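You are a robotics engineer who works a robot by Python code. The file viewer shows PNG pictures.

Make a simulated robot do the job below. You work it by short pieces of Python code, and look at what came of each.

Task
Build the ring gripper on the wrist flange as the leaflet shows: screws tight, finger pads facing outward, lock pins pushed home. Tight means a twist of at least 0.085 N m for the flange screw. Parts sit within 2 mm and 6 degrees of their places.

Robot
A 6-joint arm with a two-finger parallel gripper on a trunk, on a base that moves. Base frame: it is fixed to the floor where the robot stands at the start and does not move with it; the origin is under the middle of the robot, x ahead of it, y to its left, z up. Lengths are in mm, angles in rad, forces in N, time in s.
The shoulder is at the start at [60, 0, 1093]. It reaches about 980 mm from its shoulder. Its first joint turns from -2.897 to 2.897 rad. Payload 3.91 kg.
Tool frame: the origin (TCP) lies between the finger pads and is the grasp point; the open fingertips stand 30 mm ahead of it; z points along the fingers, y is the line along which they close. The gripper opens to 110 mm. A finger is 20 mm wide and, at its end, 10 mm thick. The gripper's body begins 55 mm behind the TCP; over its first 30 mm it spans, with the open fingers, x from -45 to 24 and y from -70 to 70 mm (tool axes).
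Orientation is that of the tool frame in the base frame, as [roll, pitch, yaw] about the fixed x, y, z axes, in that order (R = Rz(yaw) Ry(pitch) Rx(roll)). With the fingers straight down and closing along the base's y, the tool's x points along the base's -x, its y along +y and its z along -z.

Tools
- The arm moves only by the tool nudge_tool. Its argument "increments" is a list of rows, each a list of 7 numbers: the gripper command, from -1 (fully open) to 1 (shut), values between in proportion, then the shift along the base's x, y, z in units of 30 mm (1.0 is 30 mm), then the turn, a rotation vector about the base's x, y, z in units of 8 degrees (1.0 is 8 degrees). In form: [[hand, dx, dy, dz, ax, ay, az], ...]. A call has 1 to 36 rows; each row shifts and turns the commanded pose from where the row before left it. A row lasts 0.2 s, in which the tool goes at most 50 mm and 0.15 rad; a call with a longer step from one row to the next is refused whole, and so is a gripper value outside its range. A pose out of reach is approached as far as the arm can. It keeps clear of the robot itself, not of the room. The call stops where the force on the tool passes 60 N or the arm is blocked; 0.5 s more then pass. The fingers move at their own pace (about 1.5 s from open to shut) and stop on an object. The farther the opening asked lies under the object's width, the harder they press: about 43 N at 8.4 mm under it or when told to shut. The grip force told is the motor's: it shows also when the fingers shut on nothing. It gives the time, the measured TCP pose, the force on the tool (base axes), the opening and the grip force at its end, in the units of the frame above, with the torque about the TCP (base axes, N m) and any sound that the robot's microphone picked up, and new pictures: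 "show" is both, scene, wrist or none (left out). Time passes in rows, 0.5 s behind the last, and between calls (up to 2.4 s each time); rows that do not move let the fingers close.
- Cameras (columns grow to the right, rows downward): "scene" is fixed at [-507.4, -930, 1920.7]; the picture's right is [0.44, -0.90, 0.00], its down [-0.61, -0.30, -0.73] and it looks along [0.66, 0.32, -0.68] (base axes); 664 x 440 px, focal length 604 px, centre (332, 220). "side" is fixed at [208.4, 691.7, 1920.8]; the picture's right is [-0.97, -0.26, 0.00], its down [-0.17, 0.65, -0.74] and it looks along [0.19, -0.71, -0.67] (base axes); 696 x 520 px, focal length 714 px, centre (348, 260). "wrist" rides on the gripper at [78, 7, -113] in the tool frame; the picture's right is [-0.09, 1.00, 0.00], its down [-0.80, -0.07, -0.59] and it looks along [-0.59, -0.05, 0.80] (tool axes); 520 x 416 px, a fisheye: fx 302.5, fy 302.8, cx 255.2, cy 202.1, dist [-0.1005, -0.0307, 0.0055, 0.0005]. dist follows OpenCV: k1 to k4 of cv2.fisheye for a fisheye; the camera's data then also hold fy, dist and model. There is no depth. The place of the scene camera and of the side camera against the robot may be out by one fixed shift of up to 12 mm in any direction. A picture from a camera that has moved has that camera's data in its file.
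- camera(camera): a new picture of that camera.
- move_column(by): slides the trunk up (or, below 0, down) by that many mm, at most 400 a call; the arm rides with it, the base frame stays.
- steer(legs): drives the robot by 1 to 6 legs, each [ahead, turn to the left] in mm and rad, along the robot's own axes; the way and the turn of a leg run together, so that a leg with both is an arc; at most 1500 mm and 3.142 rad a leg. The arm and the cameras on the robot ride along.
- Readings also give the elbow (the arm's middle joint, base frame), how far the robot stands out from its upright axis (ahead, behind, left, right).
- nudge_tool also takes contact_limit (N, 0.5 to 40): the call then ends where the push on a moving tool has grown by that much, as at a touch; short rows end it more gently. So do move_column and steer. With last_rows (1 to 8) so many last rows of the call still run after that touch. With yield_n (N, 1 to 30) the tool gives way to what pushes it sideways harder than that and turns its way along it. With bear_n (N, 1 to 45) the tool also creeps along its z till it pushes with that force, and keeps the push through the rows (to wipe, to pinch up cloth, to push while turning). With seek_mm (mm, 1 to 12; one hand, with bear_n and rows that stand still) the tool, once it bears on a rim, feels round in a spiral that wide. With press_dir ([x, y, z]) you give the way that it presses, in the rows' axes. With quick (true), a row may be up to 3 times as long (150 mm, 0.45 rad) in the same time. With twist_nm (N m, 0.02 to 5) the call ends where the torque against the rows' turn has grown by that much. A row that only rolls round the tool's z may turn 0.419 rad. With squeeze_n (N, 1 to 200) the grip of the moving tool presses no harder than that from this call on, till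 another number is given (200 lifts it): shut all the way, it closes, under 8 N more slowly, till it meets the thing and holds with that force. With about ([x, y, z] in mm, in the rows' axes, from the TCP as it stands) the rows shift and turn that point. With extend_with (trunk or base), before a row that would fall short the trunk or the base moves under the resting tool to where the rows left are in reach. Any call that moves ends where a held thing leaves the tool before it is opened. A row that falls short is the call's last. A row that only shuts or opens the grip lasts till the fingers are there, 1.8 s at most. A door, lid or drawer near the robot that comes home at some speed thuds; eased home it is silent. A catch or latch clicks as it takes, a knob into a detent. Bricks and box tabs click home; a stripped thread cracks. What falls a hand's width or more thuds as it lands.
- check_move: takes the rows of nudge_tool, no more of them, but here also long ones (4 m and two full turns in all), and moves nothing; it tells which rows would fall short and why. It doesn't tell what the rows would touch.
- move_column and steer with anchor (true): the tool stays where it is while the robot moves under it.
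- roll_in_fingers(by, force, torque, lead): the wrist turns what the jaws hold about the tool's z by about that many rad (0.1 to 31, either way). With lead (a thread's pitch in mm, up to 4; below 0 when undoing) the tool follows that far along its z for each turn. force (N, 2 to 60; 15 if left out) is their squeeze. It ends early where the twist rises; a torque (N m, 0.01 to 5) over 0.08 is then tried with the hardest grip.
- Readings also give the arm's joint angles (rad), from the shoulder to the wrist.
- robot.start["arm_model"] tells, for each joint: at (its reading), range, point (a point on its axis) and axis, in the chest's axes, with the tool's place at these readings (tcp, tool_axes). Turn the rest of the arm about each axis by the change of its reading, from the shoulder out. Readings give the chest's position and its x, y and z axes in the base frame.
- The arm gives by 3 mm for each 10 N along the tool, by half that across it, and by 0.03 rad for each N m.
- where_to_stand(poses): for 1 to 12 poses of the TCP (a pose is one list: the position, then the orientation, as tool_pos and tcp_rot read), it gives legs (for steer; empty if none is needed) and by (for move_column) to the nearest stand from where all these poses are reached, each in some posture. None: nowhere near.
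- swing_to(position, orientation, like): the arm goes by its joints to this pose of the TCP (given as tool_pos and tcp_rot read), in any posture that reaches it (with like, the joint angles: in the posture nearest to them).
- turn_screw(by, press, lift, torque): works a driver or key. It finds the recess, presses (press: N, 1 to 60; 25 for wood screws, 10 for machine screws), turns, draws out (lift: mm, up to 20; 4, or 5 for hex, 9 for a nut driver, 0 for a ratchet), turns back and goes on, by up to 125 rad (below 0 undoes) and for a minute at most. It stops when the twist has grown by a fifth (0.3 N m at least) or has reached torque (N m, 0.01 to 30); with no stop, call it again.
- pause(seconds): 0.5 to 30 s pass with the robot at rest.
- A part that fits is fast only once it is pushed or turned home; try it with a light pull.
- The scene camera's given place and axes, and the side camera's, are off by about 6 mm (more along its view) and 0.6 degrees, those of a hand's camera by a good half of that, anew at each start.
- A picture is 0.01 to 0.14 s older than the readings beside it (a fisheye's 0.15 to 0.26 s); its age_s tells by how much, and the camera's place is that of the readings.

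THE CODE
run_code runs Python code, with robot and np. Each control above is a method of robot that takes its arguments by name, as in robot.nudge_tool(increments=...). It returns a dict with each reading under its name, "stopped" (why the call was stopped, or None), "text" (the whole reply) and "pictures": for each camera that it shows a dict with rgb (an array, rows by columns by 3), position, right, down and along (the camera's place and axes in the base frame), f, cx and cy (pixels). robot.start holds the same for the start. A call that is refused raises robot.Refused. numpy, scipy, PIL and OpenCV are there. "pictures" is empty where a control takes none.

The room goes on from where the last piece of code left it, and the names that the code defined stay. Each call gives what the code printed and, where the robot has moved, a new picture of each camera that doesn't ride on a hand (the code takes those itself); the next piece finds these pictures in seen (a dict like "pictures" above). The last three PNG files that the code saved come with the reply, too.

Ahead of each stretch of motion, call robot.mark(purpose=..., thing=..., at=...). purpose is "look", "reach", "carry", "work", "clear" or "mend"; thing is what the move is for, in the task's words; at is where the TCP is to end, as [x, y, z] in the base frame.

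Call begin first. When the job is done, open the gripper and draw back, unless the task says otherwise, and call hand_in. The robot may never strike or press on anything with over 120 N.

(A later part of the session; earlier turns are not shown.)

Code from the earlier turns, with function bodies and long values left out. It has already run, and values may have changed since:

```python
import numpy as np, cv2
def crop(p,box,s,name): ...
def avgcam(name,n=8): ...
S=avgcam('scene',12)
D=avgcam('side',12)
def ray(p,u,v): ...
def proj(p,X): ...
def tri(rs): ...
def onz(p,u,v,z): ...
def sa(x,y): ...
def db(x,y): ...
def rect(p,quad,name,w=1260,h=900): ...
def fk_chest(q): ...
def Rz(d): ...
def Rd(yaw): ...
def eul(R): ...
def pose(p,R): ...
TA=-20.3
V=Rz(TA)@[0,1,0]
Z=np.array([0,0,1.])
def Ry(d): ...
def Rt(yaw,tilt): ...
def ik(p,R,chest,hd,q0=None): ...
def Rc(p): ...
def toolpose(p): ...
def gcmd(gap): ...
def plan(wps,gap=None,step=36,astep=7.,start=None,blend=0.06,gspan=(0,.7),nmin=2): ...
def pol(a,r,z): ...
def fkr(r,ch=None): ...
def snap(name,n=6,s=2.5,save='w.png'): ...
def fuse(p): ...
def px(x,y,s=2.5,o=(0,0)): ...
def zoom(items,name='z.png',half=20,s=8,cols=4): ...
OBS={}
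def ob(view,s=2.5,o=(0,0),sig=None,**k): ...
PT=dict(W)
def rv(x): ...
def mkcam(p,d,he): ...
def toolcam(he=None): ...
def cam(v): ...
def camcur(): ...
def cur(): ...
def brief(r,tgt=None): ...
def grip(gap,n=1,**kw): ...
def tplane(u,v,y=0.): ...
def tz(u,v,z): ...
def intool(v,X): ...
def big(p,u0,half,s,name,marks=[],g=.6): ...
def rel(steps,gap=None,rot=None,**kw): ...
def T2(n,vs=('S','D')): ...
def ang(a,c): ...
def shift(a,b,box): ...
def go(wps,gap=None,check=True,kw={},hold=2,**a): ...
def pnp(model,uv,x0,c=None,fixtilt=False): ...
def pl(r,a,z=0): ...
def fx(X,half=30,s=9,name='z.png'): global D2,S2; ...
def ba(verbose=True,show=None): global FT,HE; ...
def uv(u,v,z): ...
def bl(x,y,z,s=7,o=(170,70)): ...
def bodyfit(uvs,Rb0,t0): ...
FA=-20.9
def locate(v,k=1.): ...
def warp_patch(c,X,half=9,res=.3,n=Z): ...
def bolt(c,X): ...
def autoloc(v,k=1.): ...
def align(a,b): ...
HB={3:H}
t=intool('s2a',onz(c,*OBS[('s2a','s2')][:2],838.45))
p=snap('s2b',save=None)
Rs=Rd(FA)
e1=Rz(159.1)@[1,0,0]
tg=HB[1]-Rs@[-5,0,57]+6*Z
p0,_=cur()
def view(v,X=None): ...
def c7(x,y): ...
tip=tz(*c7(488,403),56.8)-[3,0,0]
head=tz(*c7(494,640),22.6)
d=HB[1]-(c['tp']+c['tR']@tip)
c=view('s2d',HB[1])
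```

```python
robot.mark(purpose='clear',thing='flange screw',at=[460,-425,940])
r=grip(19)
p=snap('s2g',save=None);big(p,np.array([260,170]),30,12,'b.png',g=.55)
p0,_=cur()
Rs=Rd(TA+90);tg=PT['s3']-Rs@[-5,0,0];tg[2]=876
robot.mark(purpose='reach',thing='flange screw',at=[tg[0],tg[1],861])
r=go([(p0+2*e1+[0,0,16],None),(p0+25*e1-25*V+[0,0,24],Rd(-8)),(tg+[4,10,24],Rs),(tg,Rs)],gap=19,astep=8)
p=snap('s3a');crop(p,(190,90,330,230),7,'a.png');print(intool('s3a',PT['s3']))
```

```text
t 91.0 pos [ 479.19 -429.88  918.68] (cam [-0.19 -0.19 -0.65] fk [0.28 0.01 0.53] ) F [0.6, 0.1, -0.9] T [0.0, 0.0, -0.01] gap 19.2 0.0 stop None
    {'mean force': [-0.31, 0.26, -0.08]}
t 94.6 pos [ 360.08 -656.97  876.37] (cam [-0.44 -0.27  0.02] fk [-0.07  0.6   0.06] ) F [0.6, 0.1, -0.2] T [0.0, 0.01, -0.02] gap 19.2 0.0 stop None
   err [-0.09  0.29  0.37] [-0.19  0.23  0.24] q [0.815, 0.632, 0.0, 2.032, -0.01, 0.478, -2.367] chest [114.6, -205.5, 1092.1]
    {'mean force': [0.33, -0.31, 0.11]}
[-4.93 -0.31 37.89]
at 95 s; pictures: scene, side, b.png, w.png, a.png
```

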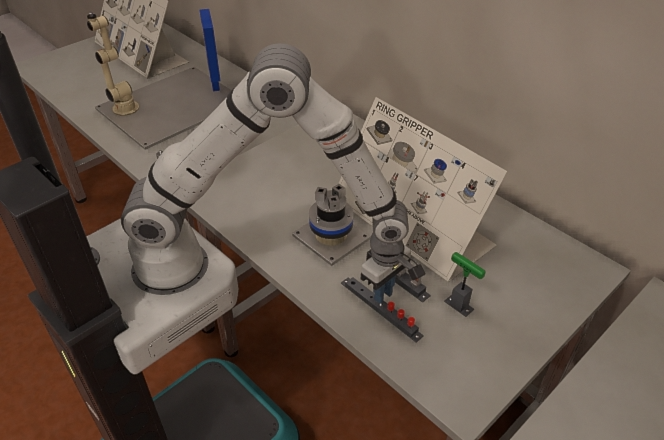

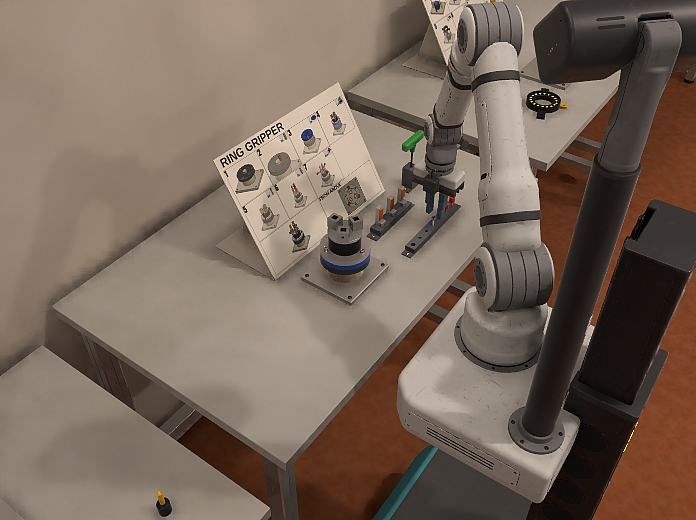

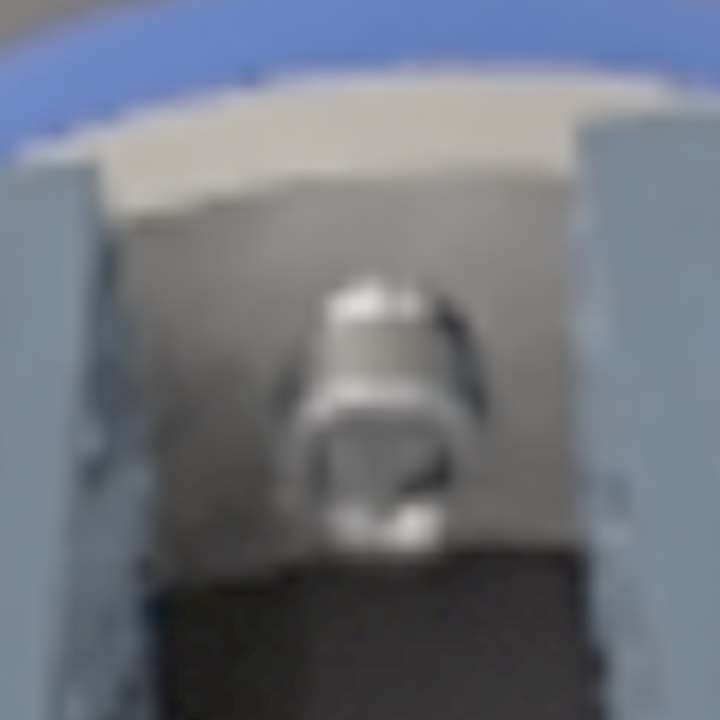

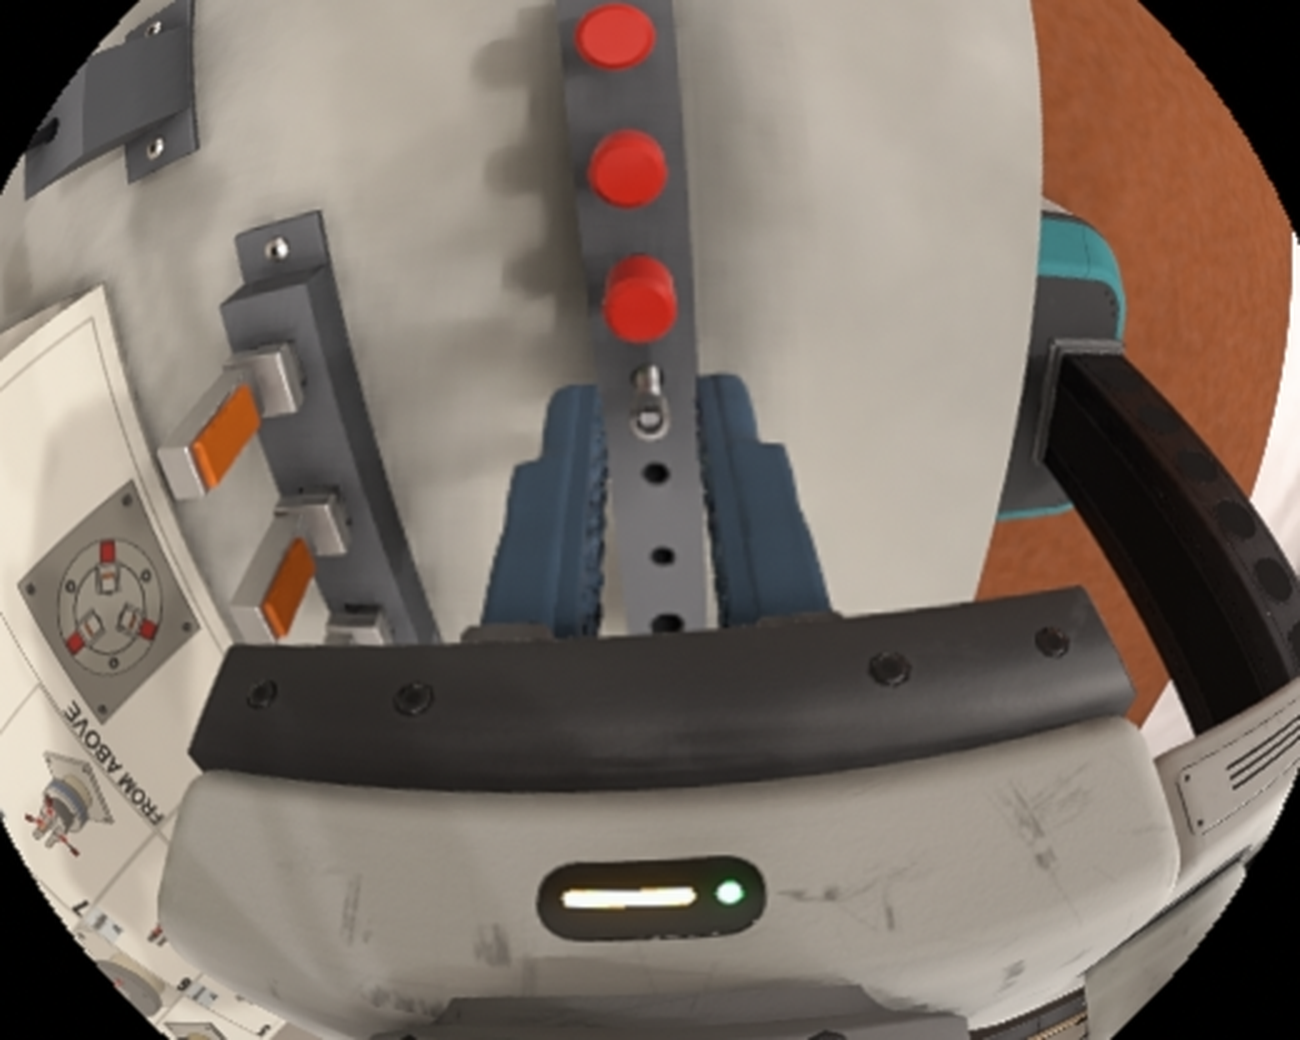

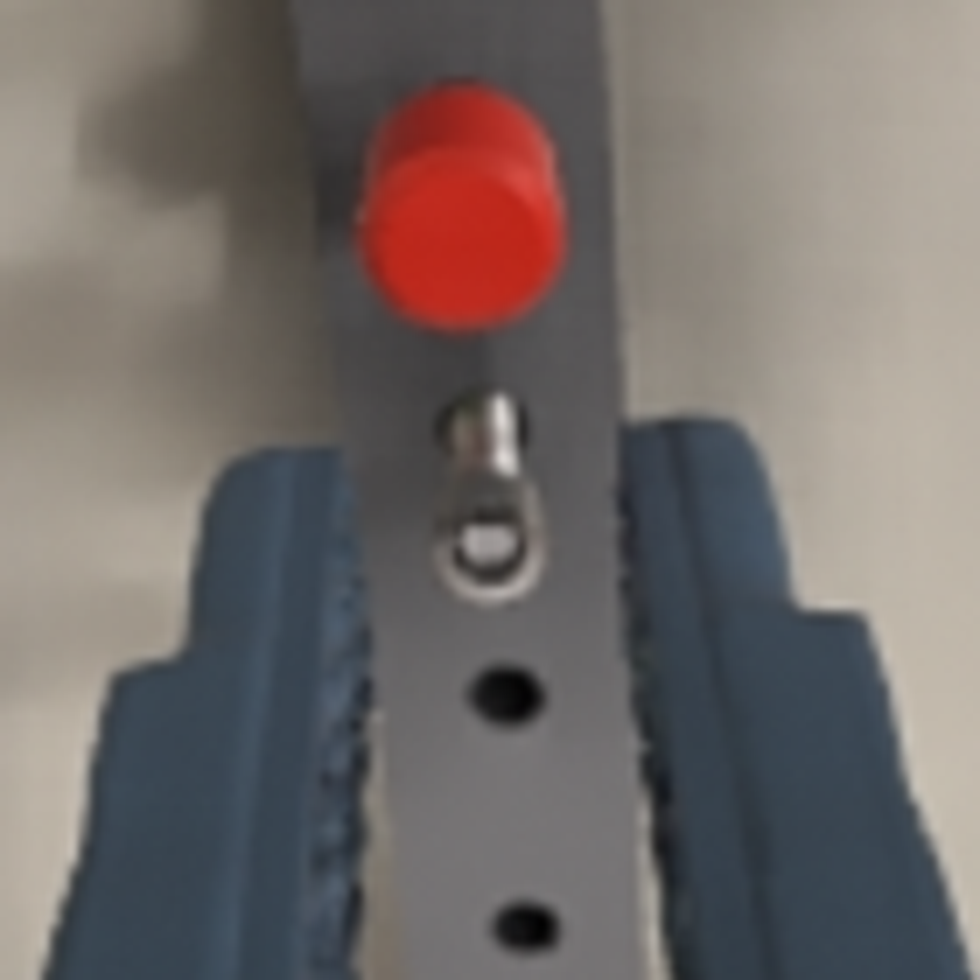

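```python
ob('s3a',7,(190,90),s3=(490,553),p1=(463,237));ob('s3a',p2=(628,174),p3=(615,36),kh=(154,148),BR=(127,500),BL=(186,627),TR=(31,589),TL=(103,710),leafBR=(104,284))
c=locate('s3a');t=intool('s3a',onz(c,*c7(490,553),838.45));d=c['tR']@(t-[-5.3,0,23.]);print(t,d)
assert np.abs(d[:2]).max()<3
r=rel([d*[1,1,.3],d*[0,0,.45],d*[0,0,.25]])
r=grip(0);p=snap('s3b',save=None)
p0,_=cur();hz=p0[2]-838.45
Rs=Rd(FA+120);e2=Rz(-80.9)@[1,0,0]
tg=HB[2]-Rs@[-5.3,0,hz+34.2]+6*Z
robot.mark(purpose='carry',thing='flange screw',at=[tg[0],tg[1],920])
r=go([(p0+[0,0,35],None),(p0+[35,25,95],Rd(80)),(tg+14*e2+22*Z,Rs),(tg,Rs)],step=28)
c=view('s3c',HB[2])
```

```text
locate s3a [-0.06 -0.67 -0.61  0.06  0.02  0.12] {'s3': 0.9, 'p1': 0.8, 'p2': 0.5, 'p3': 0.7, 'kh': 2.6, 'BR': 0.3, 'BL': 0.5, 'TR': 0.5, 'TL': 0.5, 'leafBR': 0.7}
[-6.1  -0.45 37.29] [  0.63   0.57 -14.29]
t 95.5 pos [ 360.78 -656.67  863.04] (cam [ 0.26 -0.81 -0.59] fk [ 0.02  0.74 -0.27] ) F [-0.3, -0.3, 0.6] T [0.02, 0.01, -0.02] gap 19.2 0.0 stop None
t 96.3 pos [ 360.95 -656.85  862.68] (cam [ 0.19 -0.64 -0.44] fk [ 0.16  0.38 -0.58] ) F [0.7, 0.8, -0.8] T [0.0, -0.01, -0.01] gap 9.1 43.4 stop None
    {'mean force': [0.2, -0.08, 0.05]}
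t 99.6 pos [ 531.85 -493.36  949.53] (cam [ 0.44 -0.44 -0.33] fk [0.01 0.58 0.16] ) F [0.8, -0.7, -0.8] T [0.02, -0.02, -0.01] gap 9.1 42.9 stop None
   err [-2.36  3.74 -2.93] [ 0.1  -0.17 -0.2 ] q [0.298, 0.445, 0.0, 2.089, 0.005, 0.607, -2.37] chest [114.7, -205.7, 1092.1]
    {'mean force': [0.3, -0.43, -0.16]}
locate s3c [-0.05 -0.79 -0.07 -0.08  0.03 -0.  ] {'b2': 0.2, 'b3': 0.1, 'b4': 0.2}
target in tool [-2.02 -1.75 61.43] crop px [468. 384.]
at 100 s; pictures: scene, side, a.png
```

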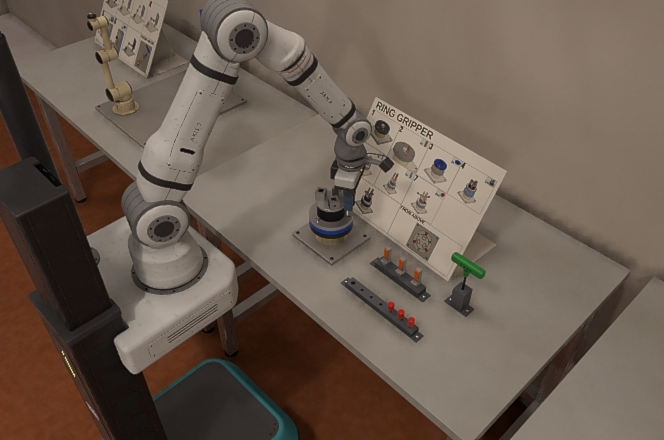

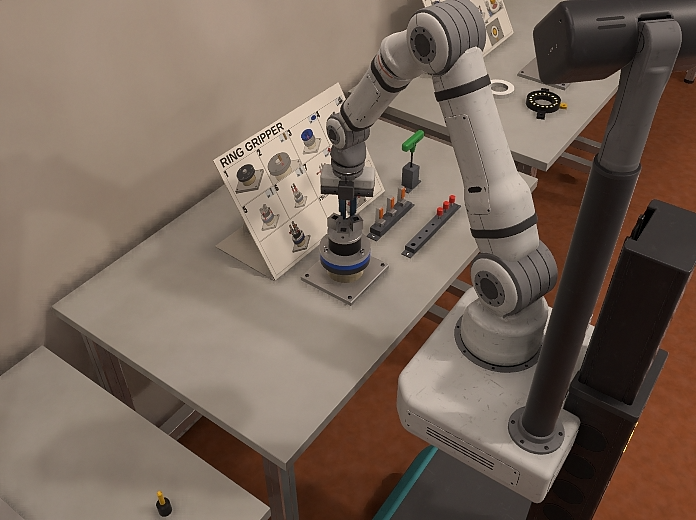

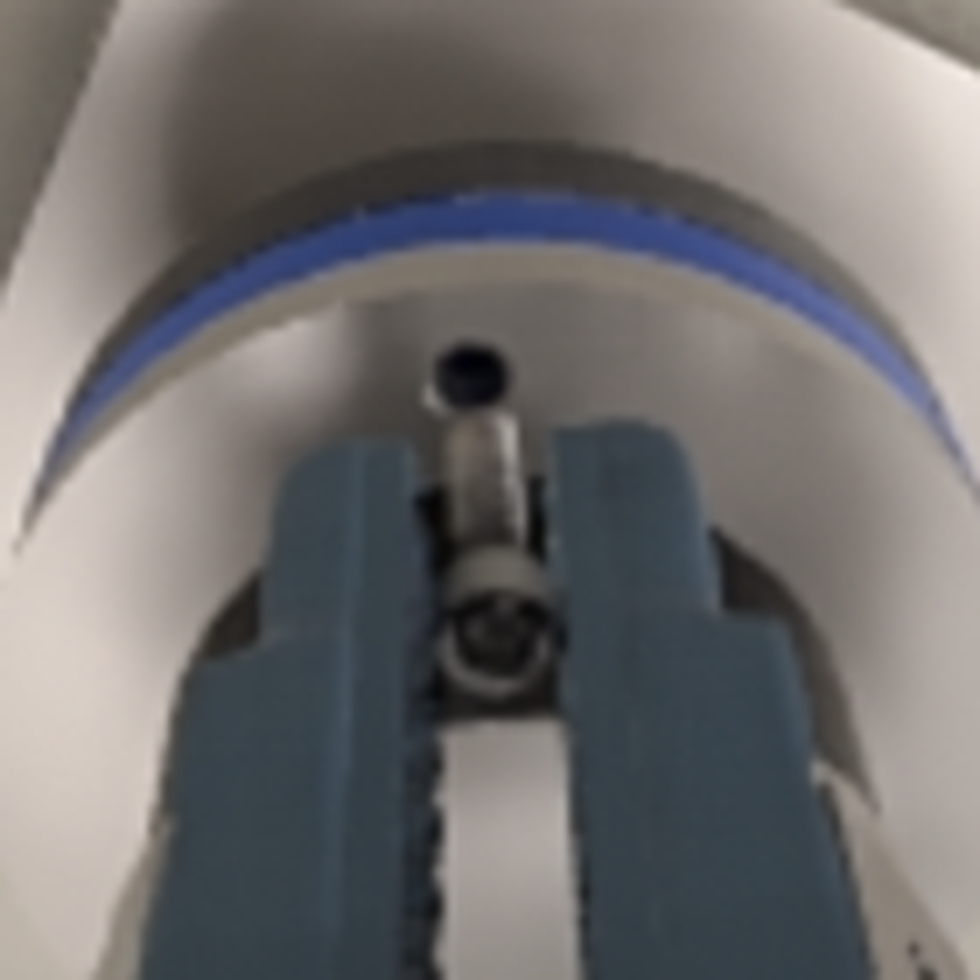

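```python
tip=tz(*c7(480,409),hz+34.2)-[3,0,0];head=tz(*c7(496,642),hz);HB[2]=onz(c,*c7(470,379),888)
d=HB[2]-(c['tp']+c['tR']@tip);print(tip,head,HB[2],d)
r=rel([[d[0]*.9,d[1]*.9,-1],[0,0,0],[0,0,0]])
c=view('s3d',HB[2]);d=HB[2]-(c['tp']+c['tR']@tip);print(d)
```

```text
[-6.24 -0.76 58.43] [-6.46 -0.22 24.23] [ 533.2  -492.34  888.  ] [ 1.45 -4.5  -3.03]
t 100.3 pos [ 532.34 -498.64  949.14] (cam [ 0.1  -0.86  0.03] fk [ 0.44  0.22 -0.08] ) F [0.1, -0.6, 0.5] T [0.0, 0.04, 0.01] gap 9.1 43.0 stop None
    {'mean force': [0.15, 0.08, -0.09]}
locate s3d [ 0.7  -0.47 -0.27 -0.07 -0.05  0.03] {'b2': 0.1, 'b3': 0.3, 'b4': 0.2}
target in tool [-6.69 -0.98 60.88] crop px [481. 430.]
[ 0.16  0.47 -2.44]
at 100 s; pictures: scene, side, a.png
```

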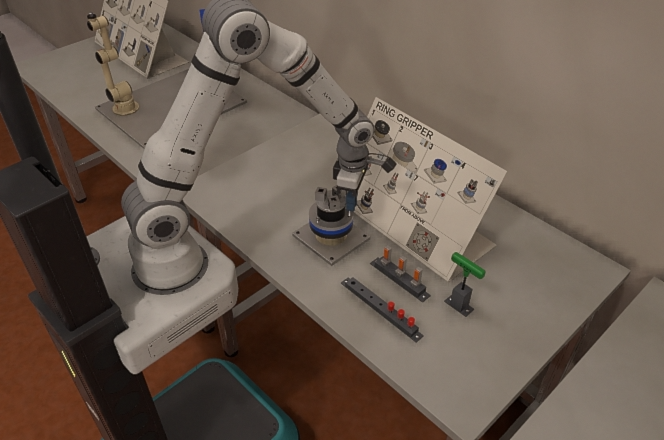

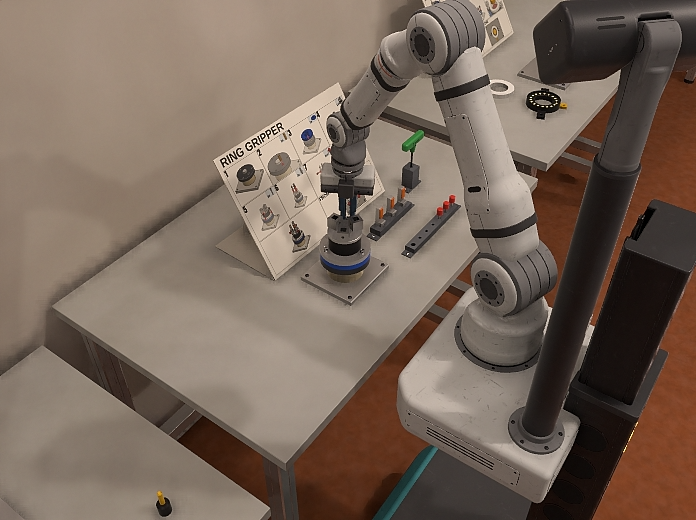

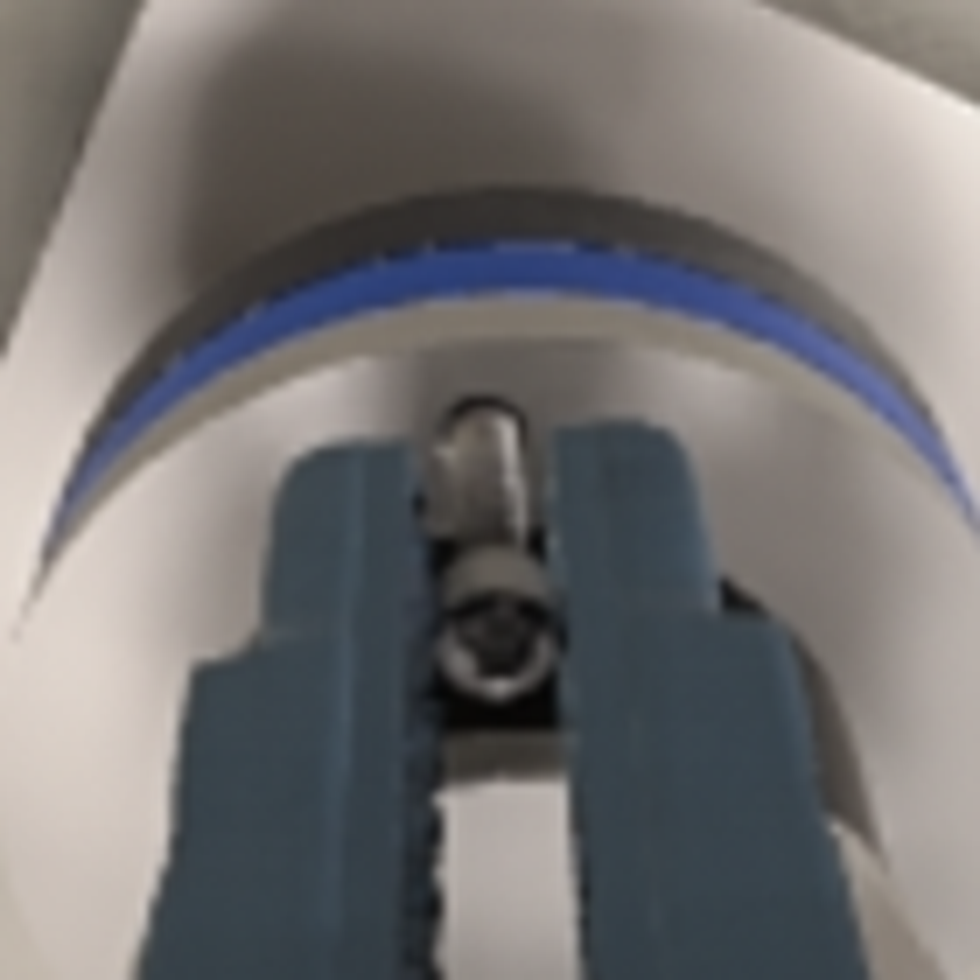

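```python
r=rel([[.1,.5,-2]]+[[0,0,-2.5]]*2+[[0,0,-3]]*8,contact_limit=6)
c=view('s3e',HB[2]);print(c['tp']+c['tR']@tip-HB[2])
K0=np.array([450,-815,900.])
uS=proj(cam('S'),K0)[0].round();uD=proj(cam('D'),K0)[0].round()
fS=big(S,uS,36,12,'b.png',g=.8);fD=big(D,uD,36,12,'c.png',g=.8)
```

```text
t 101.6 pos [ 534.84 -499.62  945.82] (cam [ 0.54 -0.41 -0.87] fk [-0.5   1.09 -0.11] ) F [-0.9, -0.3, 1.7] T [-0.02, 0.0, 0.01] gap 9.1 43.0 stop stopped in row 4: the force on the tool changed by as much as was asked; the commanded pose now lies on the row's line, as far along as the tool got
    {'stopped in row 4': "the force on the tool changed by as much as was asked; the commanded pose now lies on the row's line, as far along as the tool got"}
locate s3e [-0.17 -0.13 -0.12 -0.03  0.03  0.03] {'b2': 0.1, 'b3': 0.1, 'b4': 0.1}
target in tool [-7.52  0.48 57.71] crop px [498. 453.]
[ 1.42 -1.07 -0.72]
at 102 s; pictures: scene, side, a.png, b.png, c.png
```

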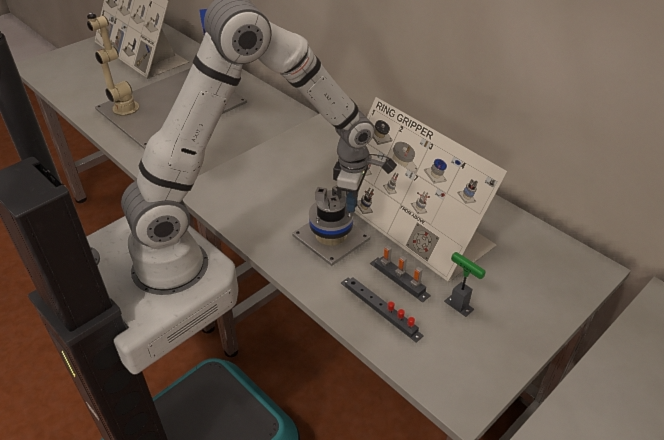

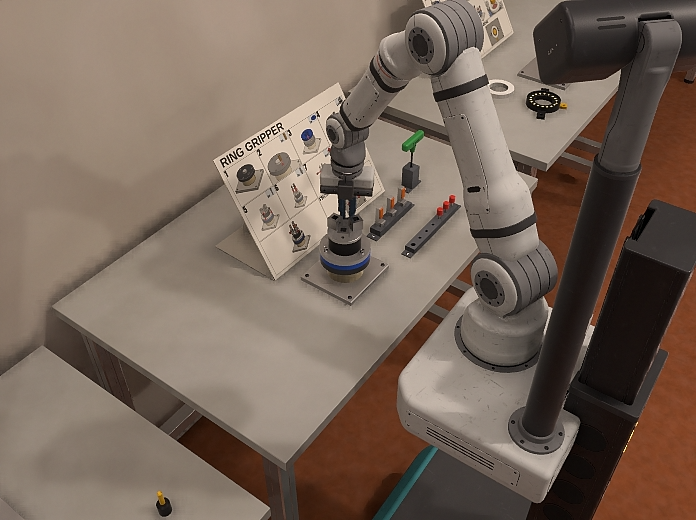

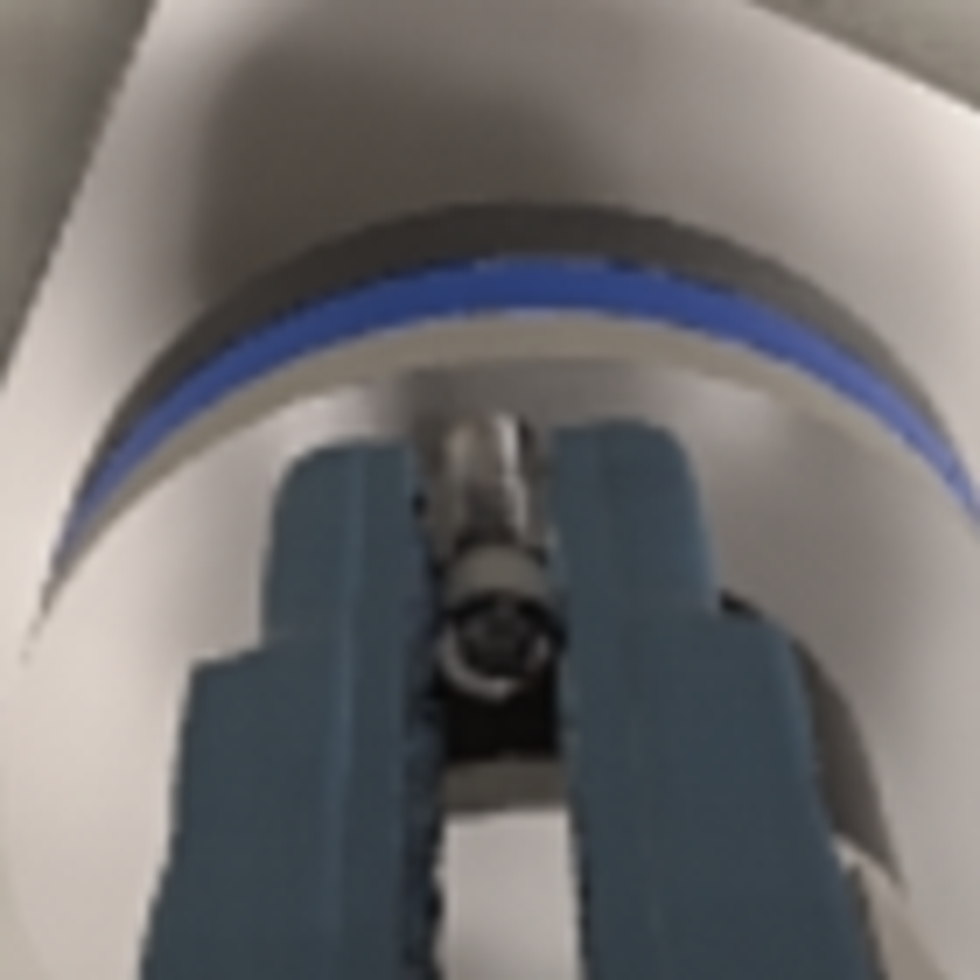

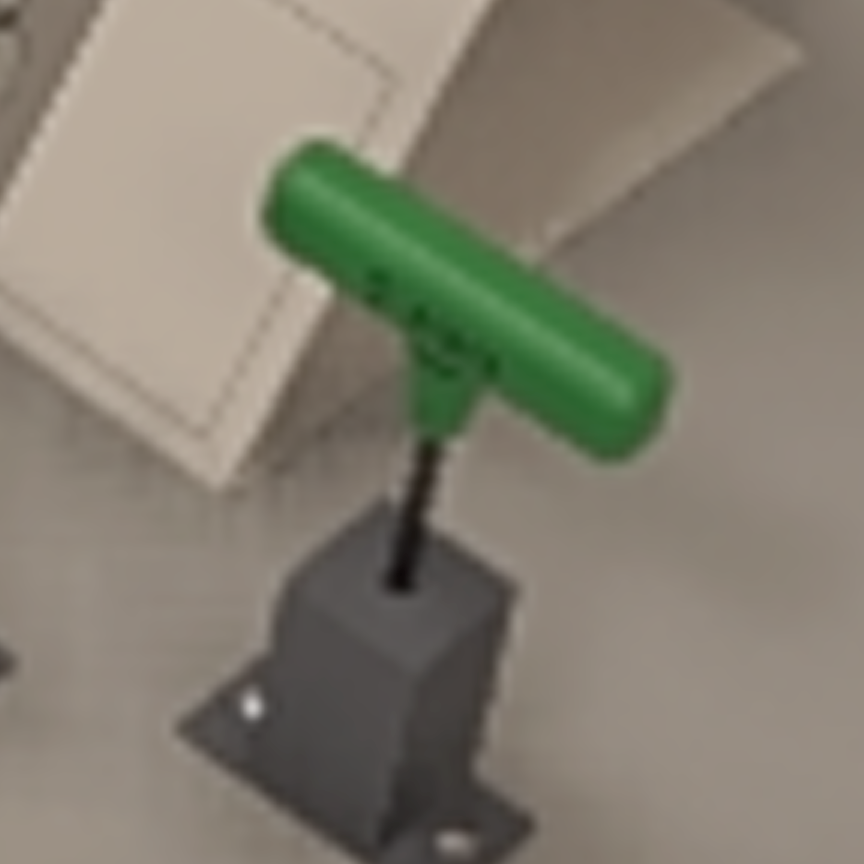

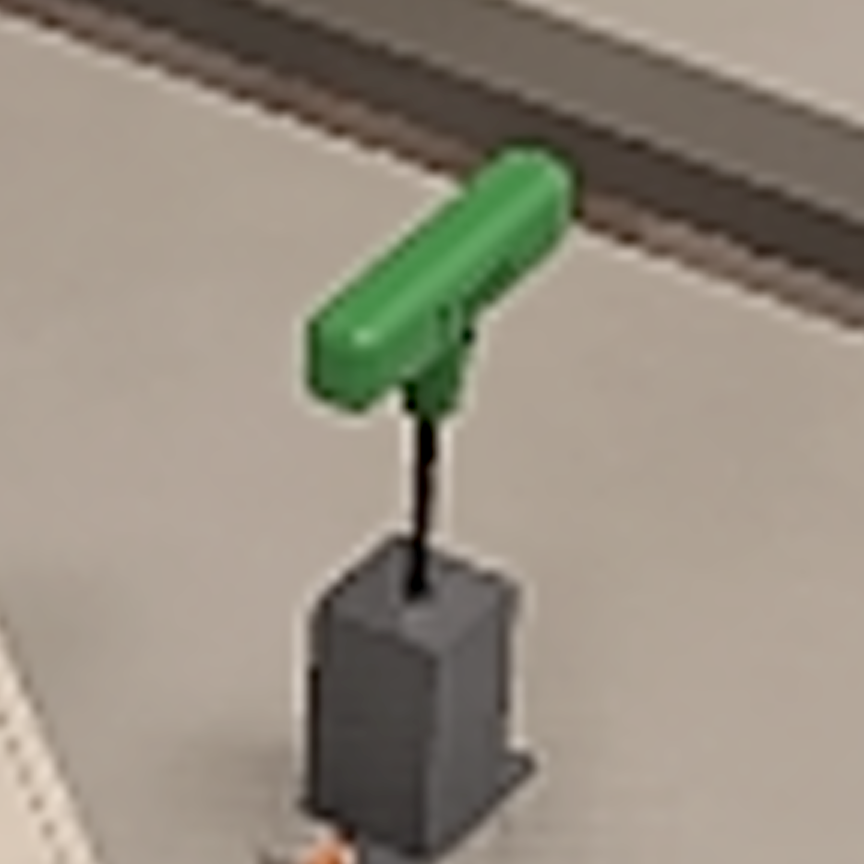

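```python
r=rel([[-1.4,1.1,.3],[0,0,0]]+[[0,0,-2]]*2+[[0,0,-3]]*8,contact_limit=6)
c=view('s3f',HB[2]);print(c['tp']+c['tR']@tip-HB[2])
for nm,a,b in [('handle mid',(468,301),(441,280)),('cone end',(433,432),(428,410)),('hole',(398,585),(417,595)),('end L',(300,193),(341,364)),('end R',(632,409),(537,192))]:
    X,e=tri([ray(cam('S'),*fS(*a)),ray(cam('D'),*fD(*b))]);print(nm,X,np.round(e,1))
```

```text
t 104.9 pos [ 533.68 -499.24  920.41] (cam [-0.18  0.02  0.08] fk [0.36 0.34 0.13] ) F [1.5, 1.7, 0.9] T [0.03, -0.04, -0.01] gap 8.2 42.3 stop stopped in row 12: the force on the tool changed by as much as was asked; the commanded pose now lies on the row's line, as far along as the tool got
    {'stopped in row 12': "the force on the tool changed by as much as was asked; the commanded pose now lies on the row's line, as far along as the tool got"}
locate s3f [ 0.25 -0.16 -0.52 -0.06  0.02 -0.  ] {'b2': 0.0, 'b3': 0.2, 'b4': 0.3}
target in tool [-6.99 -0.12 31.91] crop px [496. 596.]
[  0.91  -0.52 -26.52]
handle mid [ 449.99 -815.72  937.19] [0. 0.]
cone end [ 449.73 -815.43  903.81] [1.6 1.6]
hole [ 450.11 -814.72  858.46] [0.2 0.2]
end L [ 463.61 -780.06  936.8 ] [0.2 0.2]
end R [ 436.03 -850.    939.17] [0.7 0.7]
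at 105 s; pictures: scene, side, a.png
```

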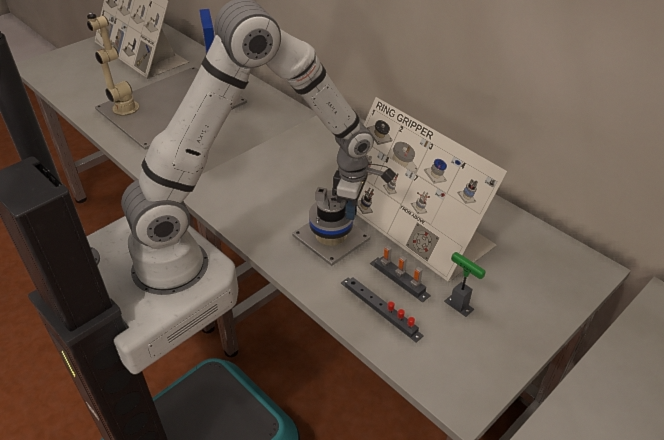

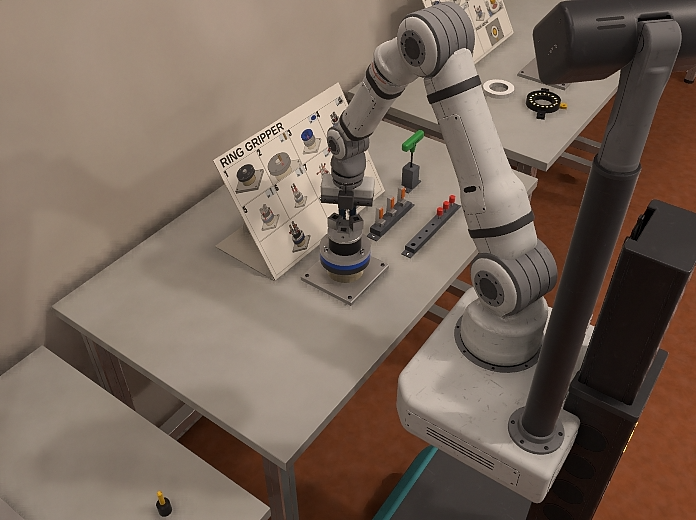

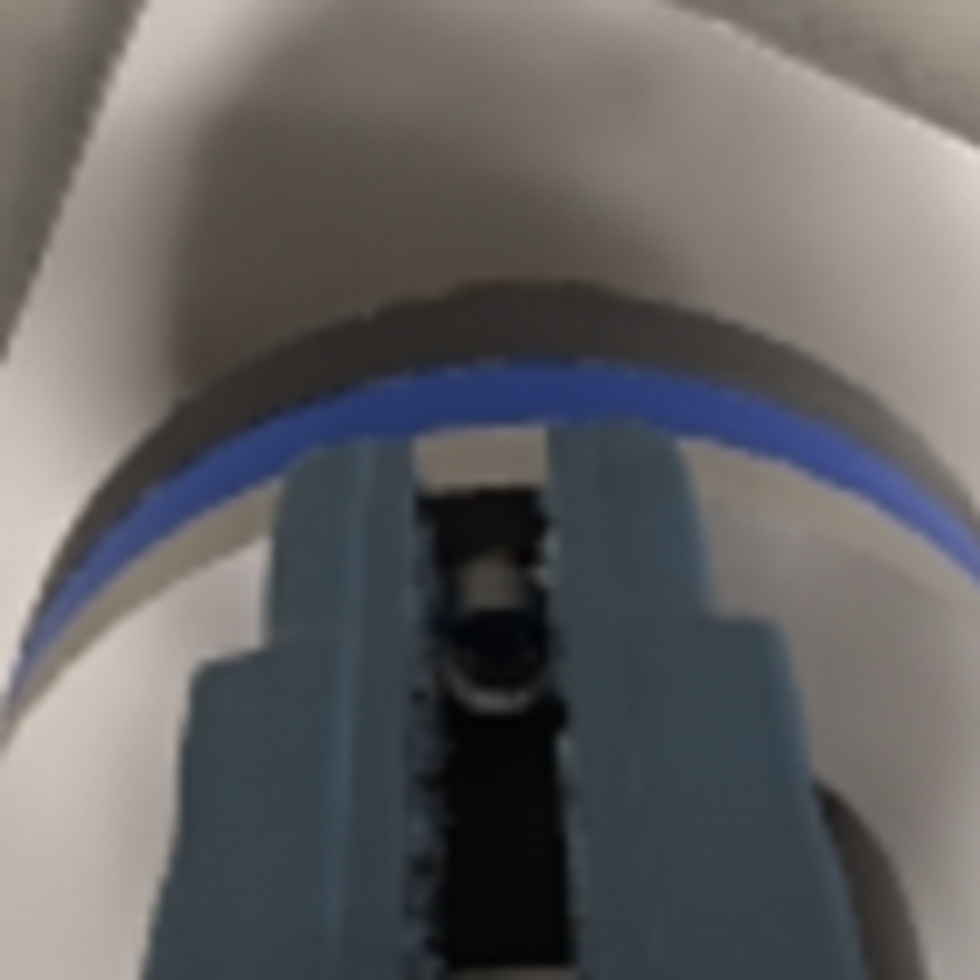

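```python
robot.mark(purpose='clear',thing='flange screw',at=[534,-510,950])
r=grip(19)
p=snap('s3g',save=None);big(p,np.array([260,170]),30,12,'b.png',g=.55)
p0,_=cur()
KH=np.array([450,-815.4,937.5]);Rk=Rd(69.1)
robot.mark(purpose='reach',thing='hex key',at=[450,-815.4,930])
r=go([(p0+2*e2+[0,0,16],None),(p0+30*e2+[-8,0,50],Rd(95)),(KH+[8,25,68],Rk),(KH+[0,0,45],Rk)],gap=44,gspan=(.25,.8))
p=snap('k1')
```

```text
t 105.9 pos [ 532.18 -500.01  919.87] (cam [-0.37 -0.53 -0.57] fk [0.05 0.31 0.25] ) F [0.4, -0.5, -0.7] T [-0.01, -0.01, 0.01] gap 19.2 0.1 stop None
    {'mean force': [2.42, 1.6, 0.34]}
t 108.8 pos [ 452.06 -812.64  982.33] (cam [-0.14 -0.25 -0.6 ] fk [ 0.3  -0.09  0.23] ) F [0.4, 0.1, 0.1] T [0.01, -0.01, -0.03] gap 44.4 0.1 stop None
   err [ 2.06  2.76 -0.17] [ 0.29  0.07 -0.1 ] q [0.784, 0.803, 0.0, 1.3, 0.002, 1.044, -2.33] chest [114.6, -205.6, 1092.1]
    {'mean force': [0.57, -0.3, -0.45]}
at 109 s; pictures: scene, side, b.png, w.png
```

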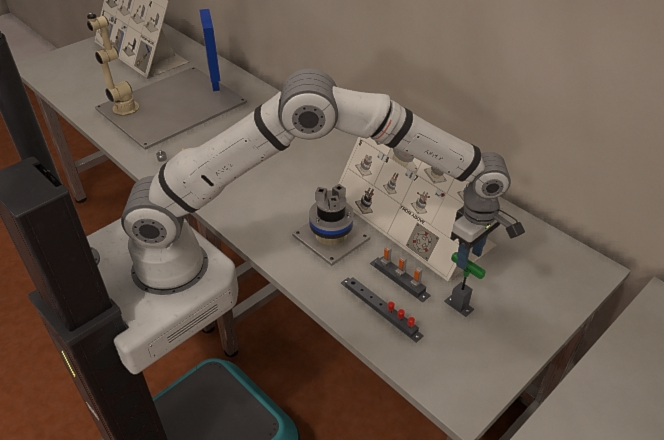

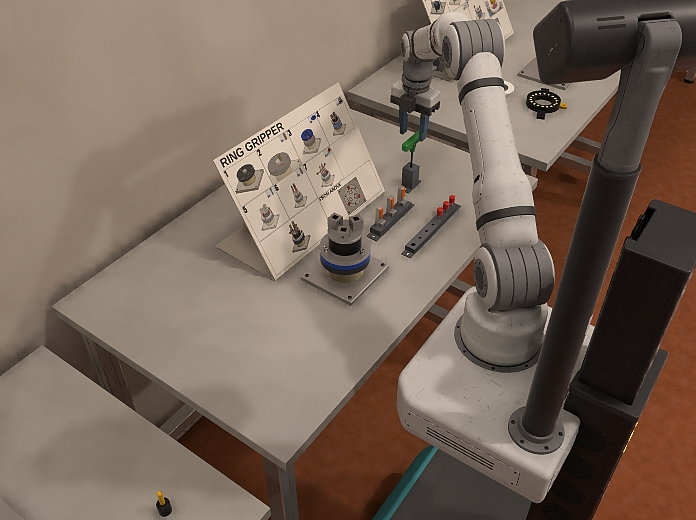

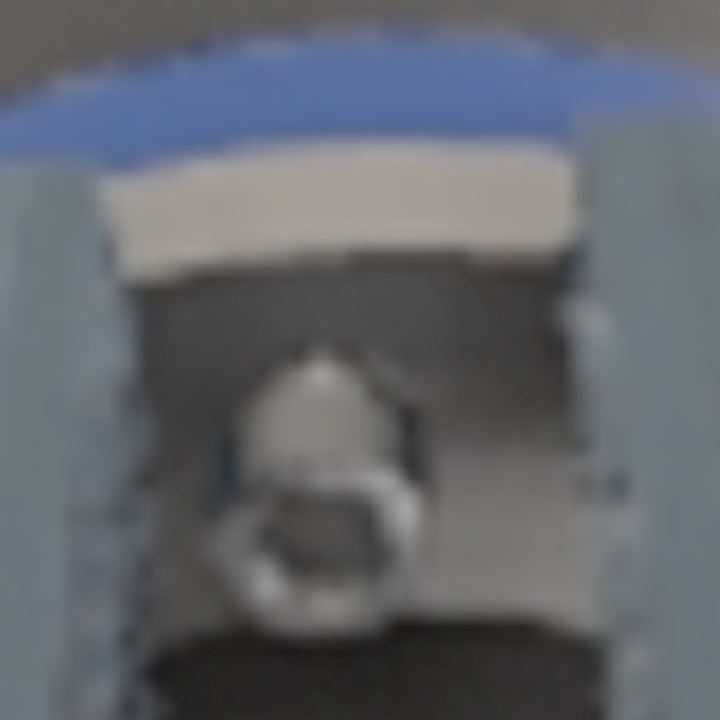

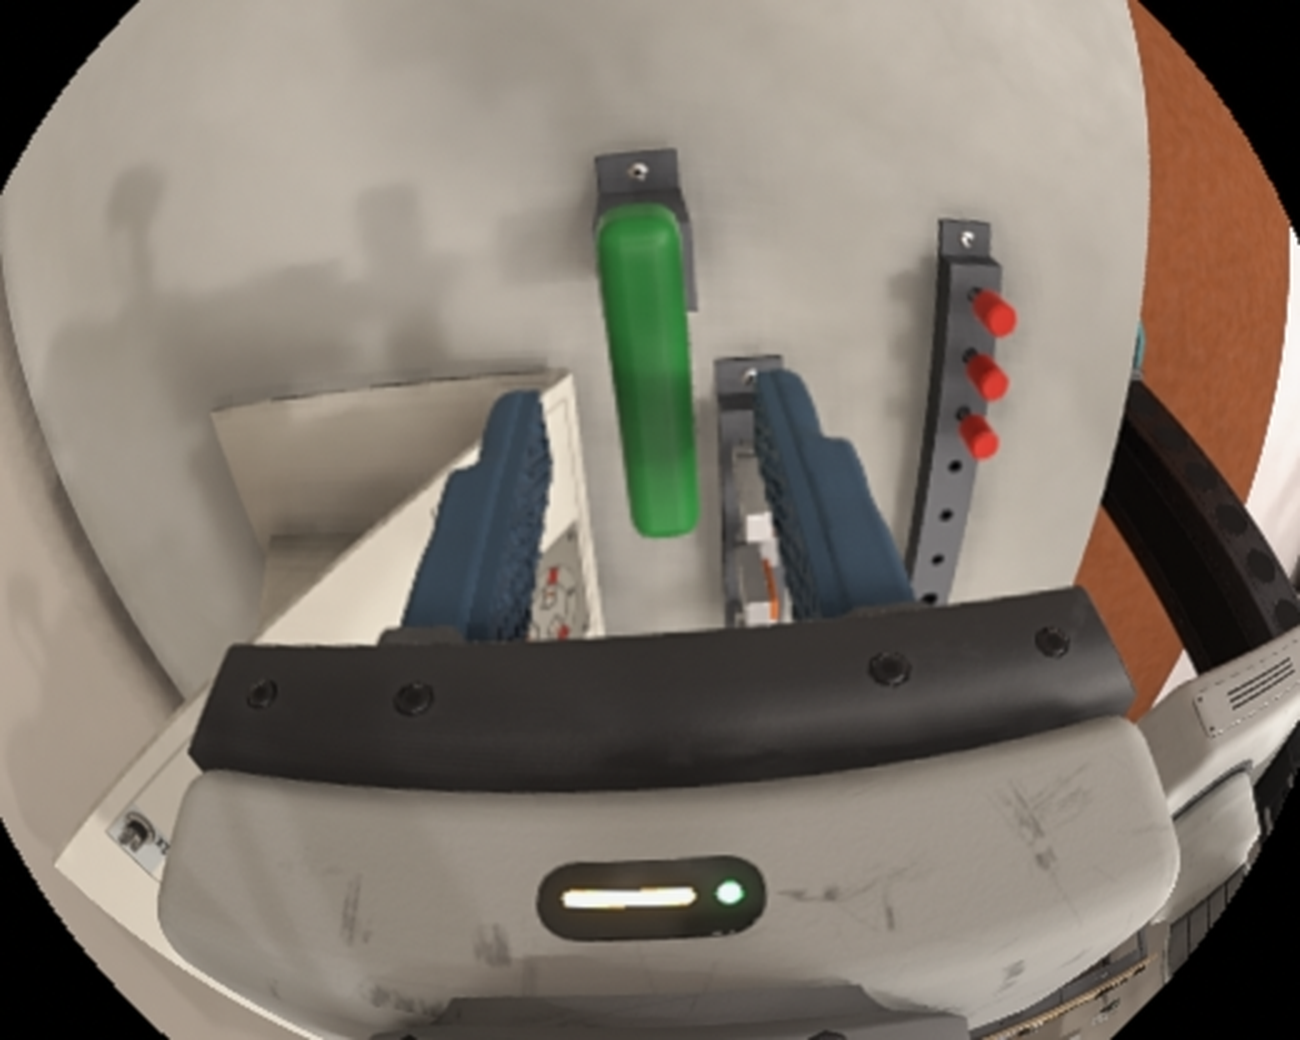

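```python
ob('k1',p3=(1000,320),p2=(993,384),p1=(983,444),leafBR=(571,371),r3=(967,239),kh2=(638,171),r4=(749,376))
ob('s3a',kh2=(153,28),r4=(277,248))
ob('S',5,(280,190),r3=(685,733),kh2=(937,603),r4=(718,533),sig=.6)
for k_ in [('S','kh'),('leaf','kh')]: OBS[k_]=(*OBS[k_][:2],1.)
keep=set(['S','D','leaf','d1','d2','d3','d5','d6','d7','a1','a2','a4','a5','b1','b3','b5','s1a','s1c','s2a','s3a','s3c','k1'])
ALL=dict(OBS)
for k_ in list(OBS):
    if k_[0] not in keep: del OBS[k_]
ba(['boss','h1','p1','p2','p3','kh','kh2','keyhole','b1','b2','b3','b4'],show=['k1','s3a'])
c=cam('k1');print((PT['kh']+PT['kh2'])/2)
for z in(947,949): 
    a=onz(c,*px(639,219),z-2);b=onz(c,*px(666,537),z-1);print(a,b,(a+b)/2,ang(b,a))
print([intool('k1',onz(c,*px(*q),943)) for q in [(599,260),(682,260),(627,500),(698,500)]])
```

```text
a4 [ 0.31  0.52  0.01 -0.   -0.04 -0.1 ] rms 0.41 [('BR', [-1.1, -0.3])]
k1 [-0.21  0.19  0.25  0.03  0.03  0.01] rms 0.18 []
s3a [ 0.08 -0.41 -0.42  0.   -0.    0.07] rms 0.23 []
HE [ 4.47 -2.27 -0.55 -0.23 -0.25  0.21] [0.35 0.23 0.46 0.06 0.08 0.07] FT [ 9.12  1.05 29.31] cost 94.18207914503105
b1 [ 493.15 -365.88  811.57] [0.32 0.34 0.5 ]
b2 [ 447.79 -485.92  811.56] [0.25 0.25 0.5 ]
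b3 [ 558.48 -527.7   811.56] [0.29 0.26 0.5 ]
b4 [ 604.   -407.82  811.56] [0.4  0.43 0.51]
boss [ 525.89 -446.65  872.02] [0.32 0.33 0.7 ]
h1 [ 482.7  -430.24  865.68] [0.3  0.36 0.36]
keyhole [ 450.5  -815.17  859.59] [0.67 0.86 0.92]
kh [ 459.49 -791.93  804.78] [1.68 1.03 2.34]
kh2 [ 441.39 -836.86  805.79] [0.61 0.58 1.25]
p1 [ 351.59 -680.62  844.26] [0.37 0.46 0.84]
p2 [ 341.02 -708.63  844.83] [0.37 0.43 0.87]
p3 [ 330.47 -736.64  844.79] [0.38 0.43 0.86]
[ 450.44 -814.39  805.29]
[ 434.91 -851.96  945.  ] [ 465.28 -774.8   946.  ] [ 450.09 -813.38  945.5 ] (np.float64(68.5), np.float64(82.9))
[ 434.69 -852.44  947.  ] [ 464.66 -776.32  948.  ] [ 449.67 -814.38  947.5 ] (np.float64(68.5), np.float64(81.8))
[array([34.13, -7.78, 39.39]), array([32.47,  9.69, 39.46]), array([-29.28,  -8.18,  39.69]), array([-31.04,   9.64,  39.76])]
at 109 s; pictures: none, as the robot has not moved
```

```python
Rk=Rd(68.7)
r=go([(np.array([450.7,-814.1,931]),Rk)],gap=32,step=22,hold=1)
p=snap('k2')
```

```text
t 110.0 pos [ 448.68 -816.65  933.06] (cam [-1.17 -0.04  0.5 ] fk [ 0.25  0.48 -0.34] ) F [0.1, 0.3, -1.1] T [-0.02, 0.0, 0.0] gap 32.3 0.0 stop None
   err [-2.02 -2.55  2.06] [-0.12 -0.14  0.28] q [0.791, 0.866, 0.0, 1.326, 0.002, 0.948, -2.337] chest [114.7, -205.8, 1092.1]
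at 110 s; pictures: scene, side, w.png
```

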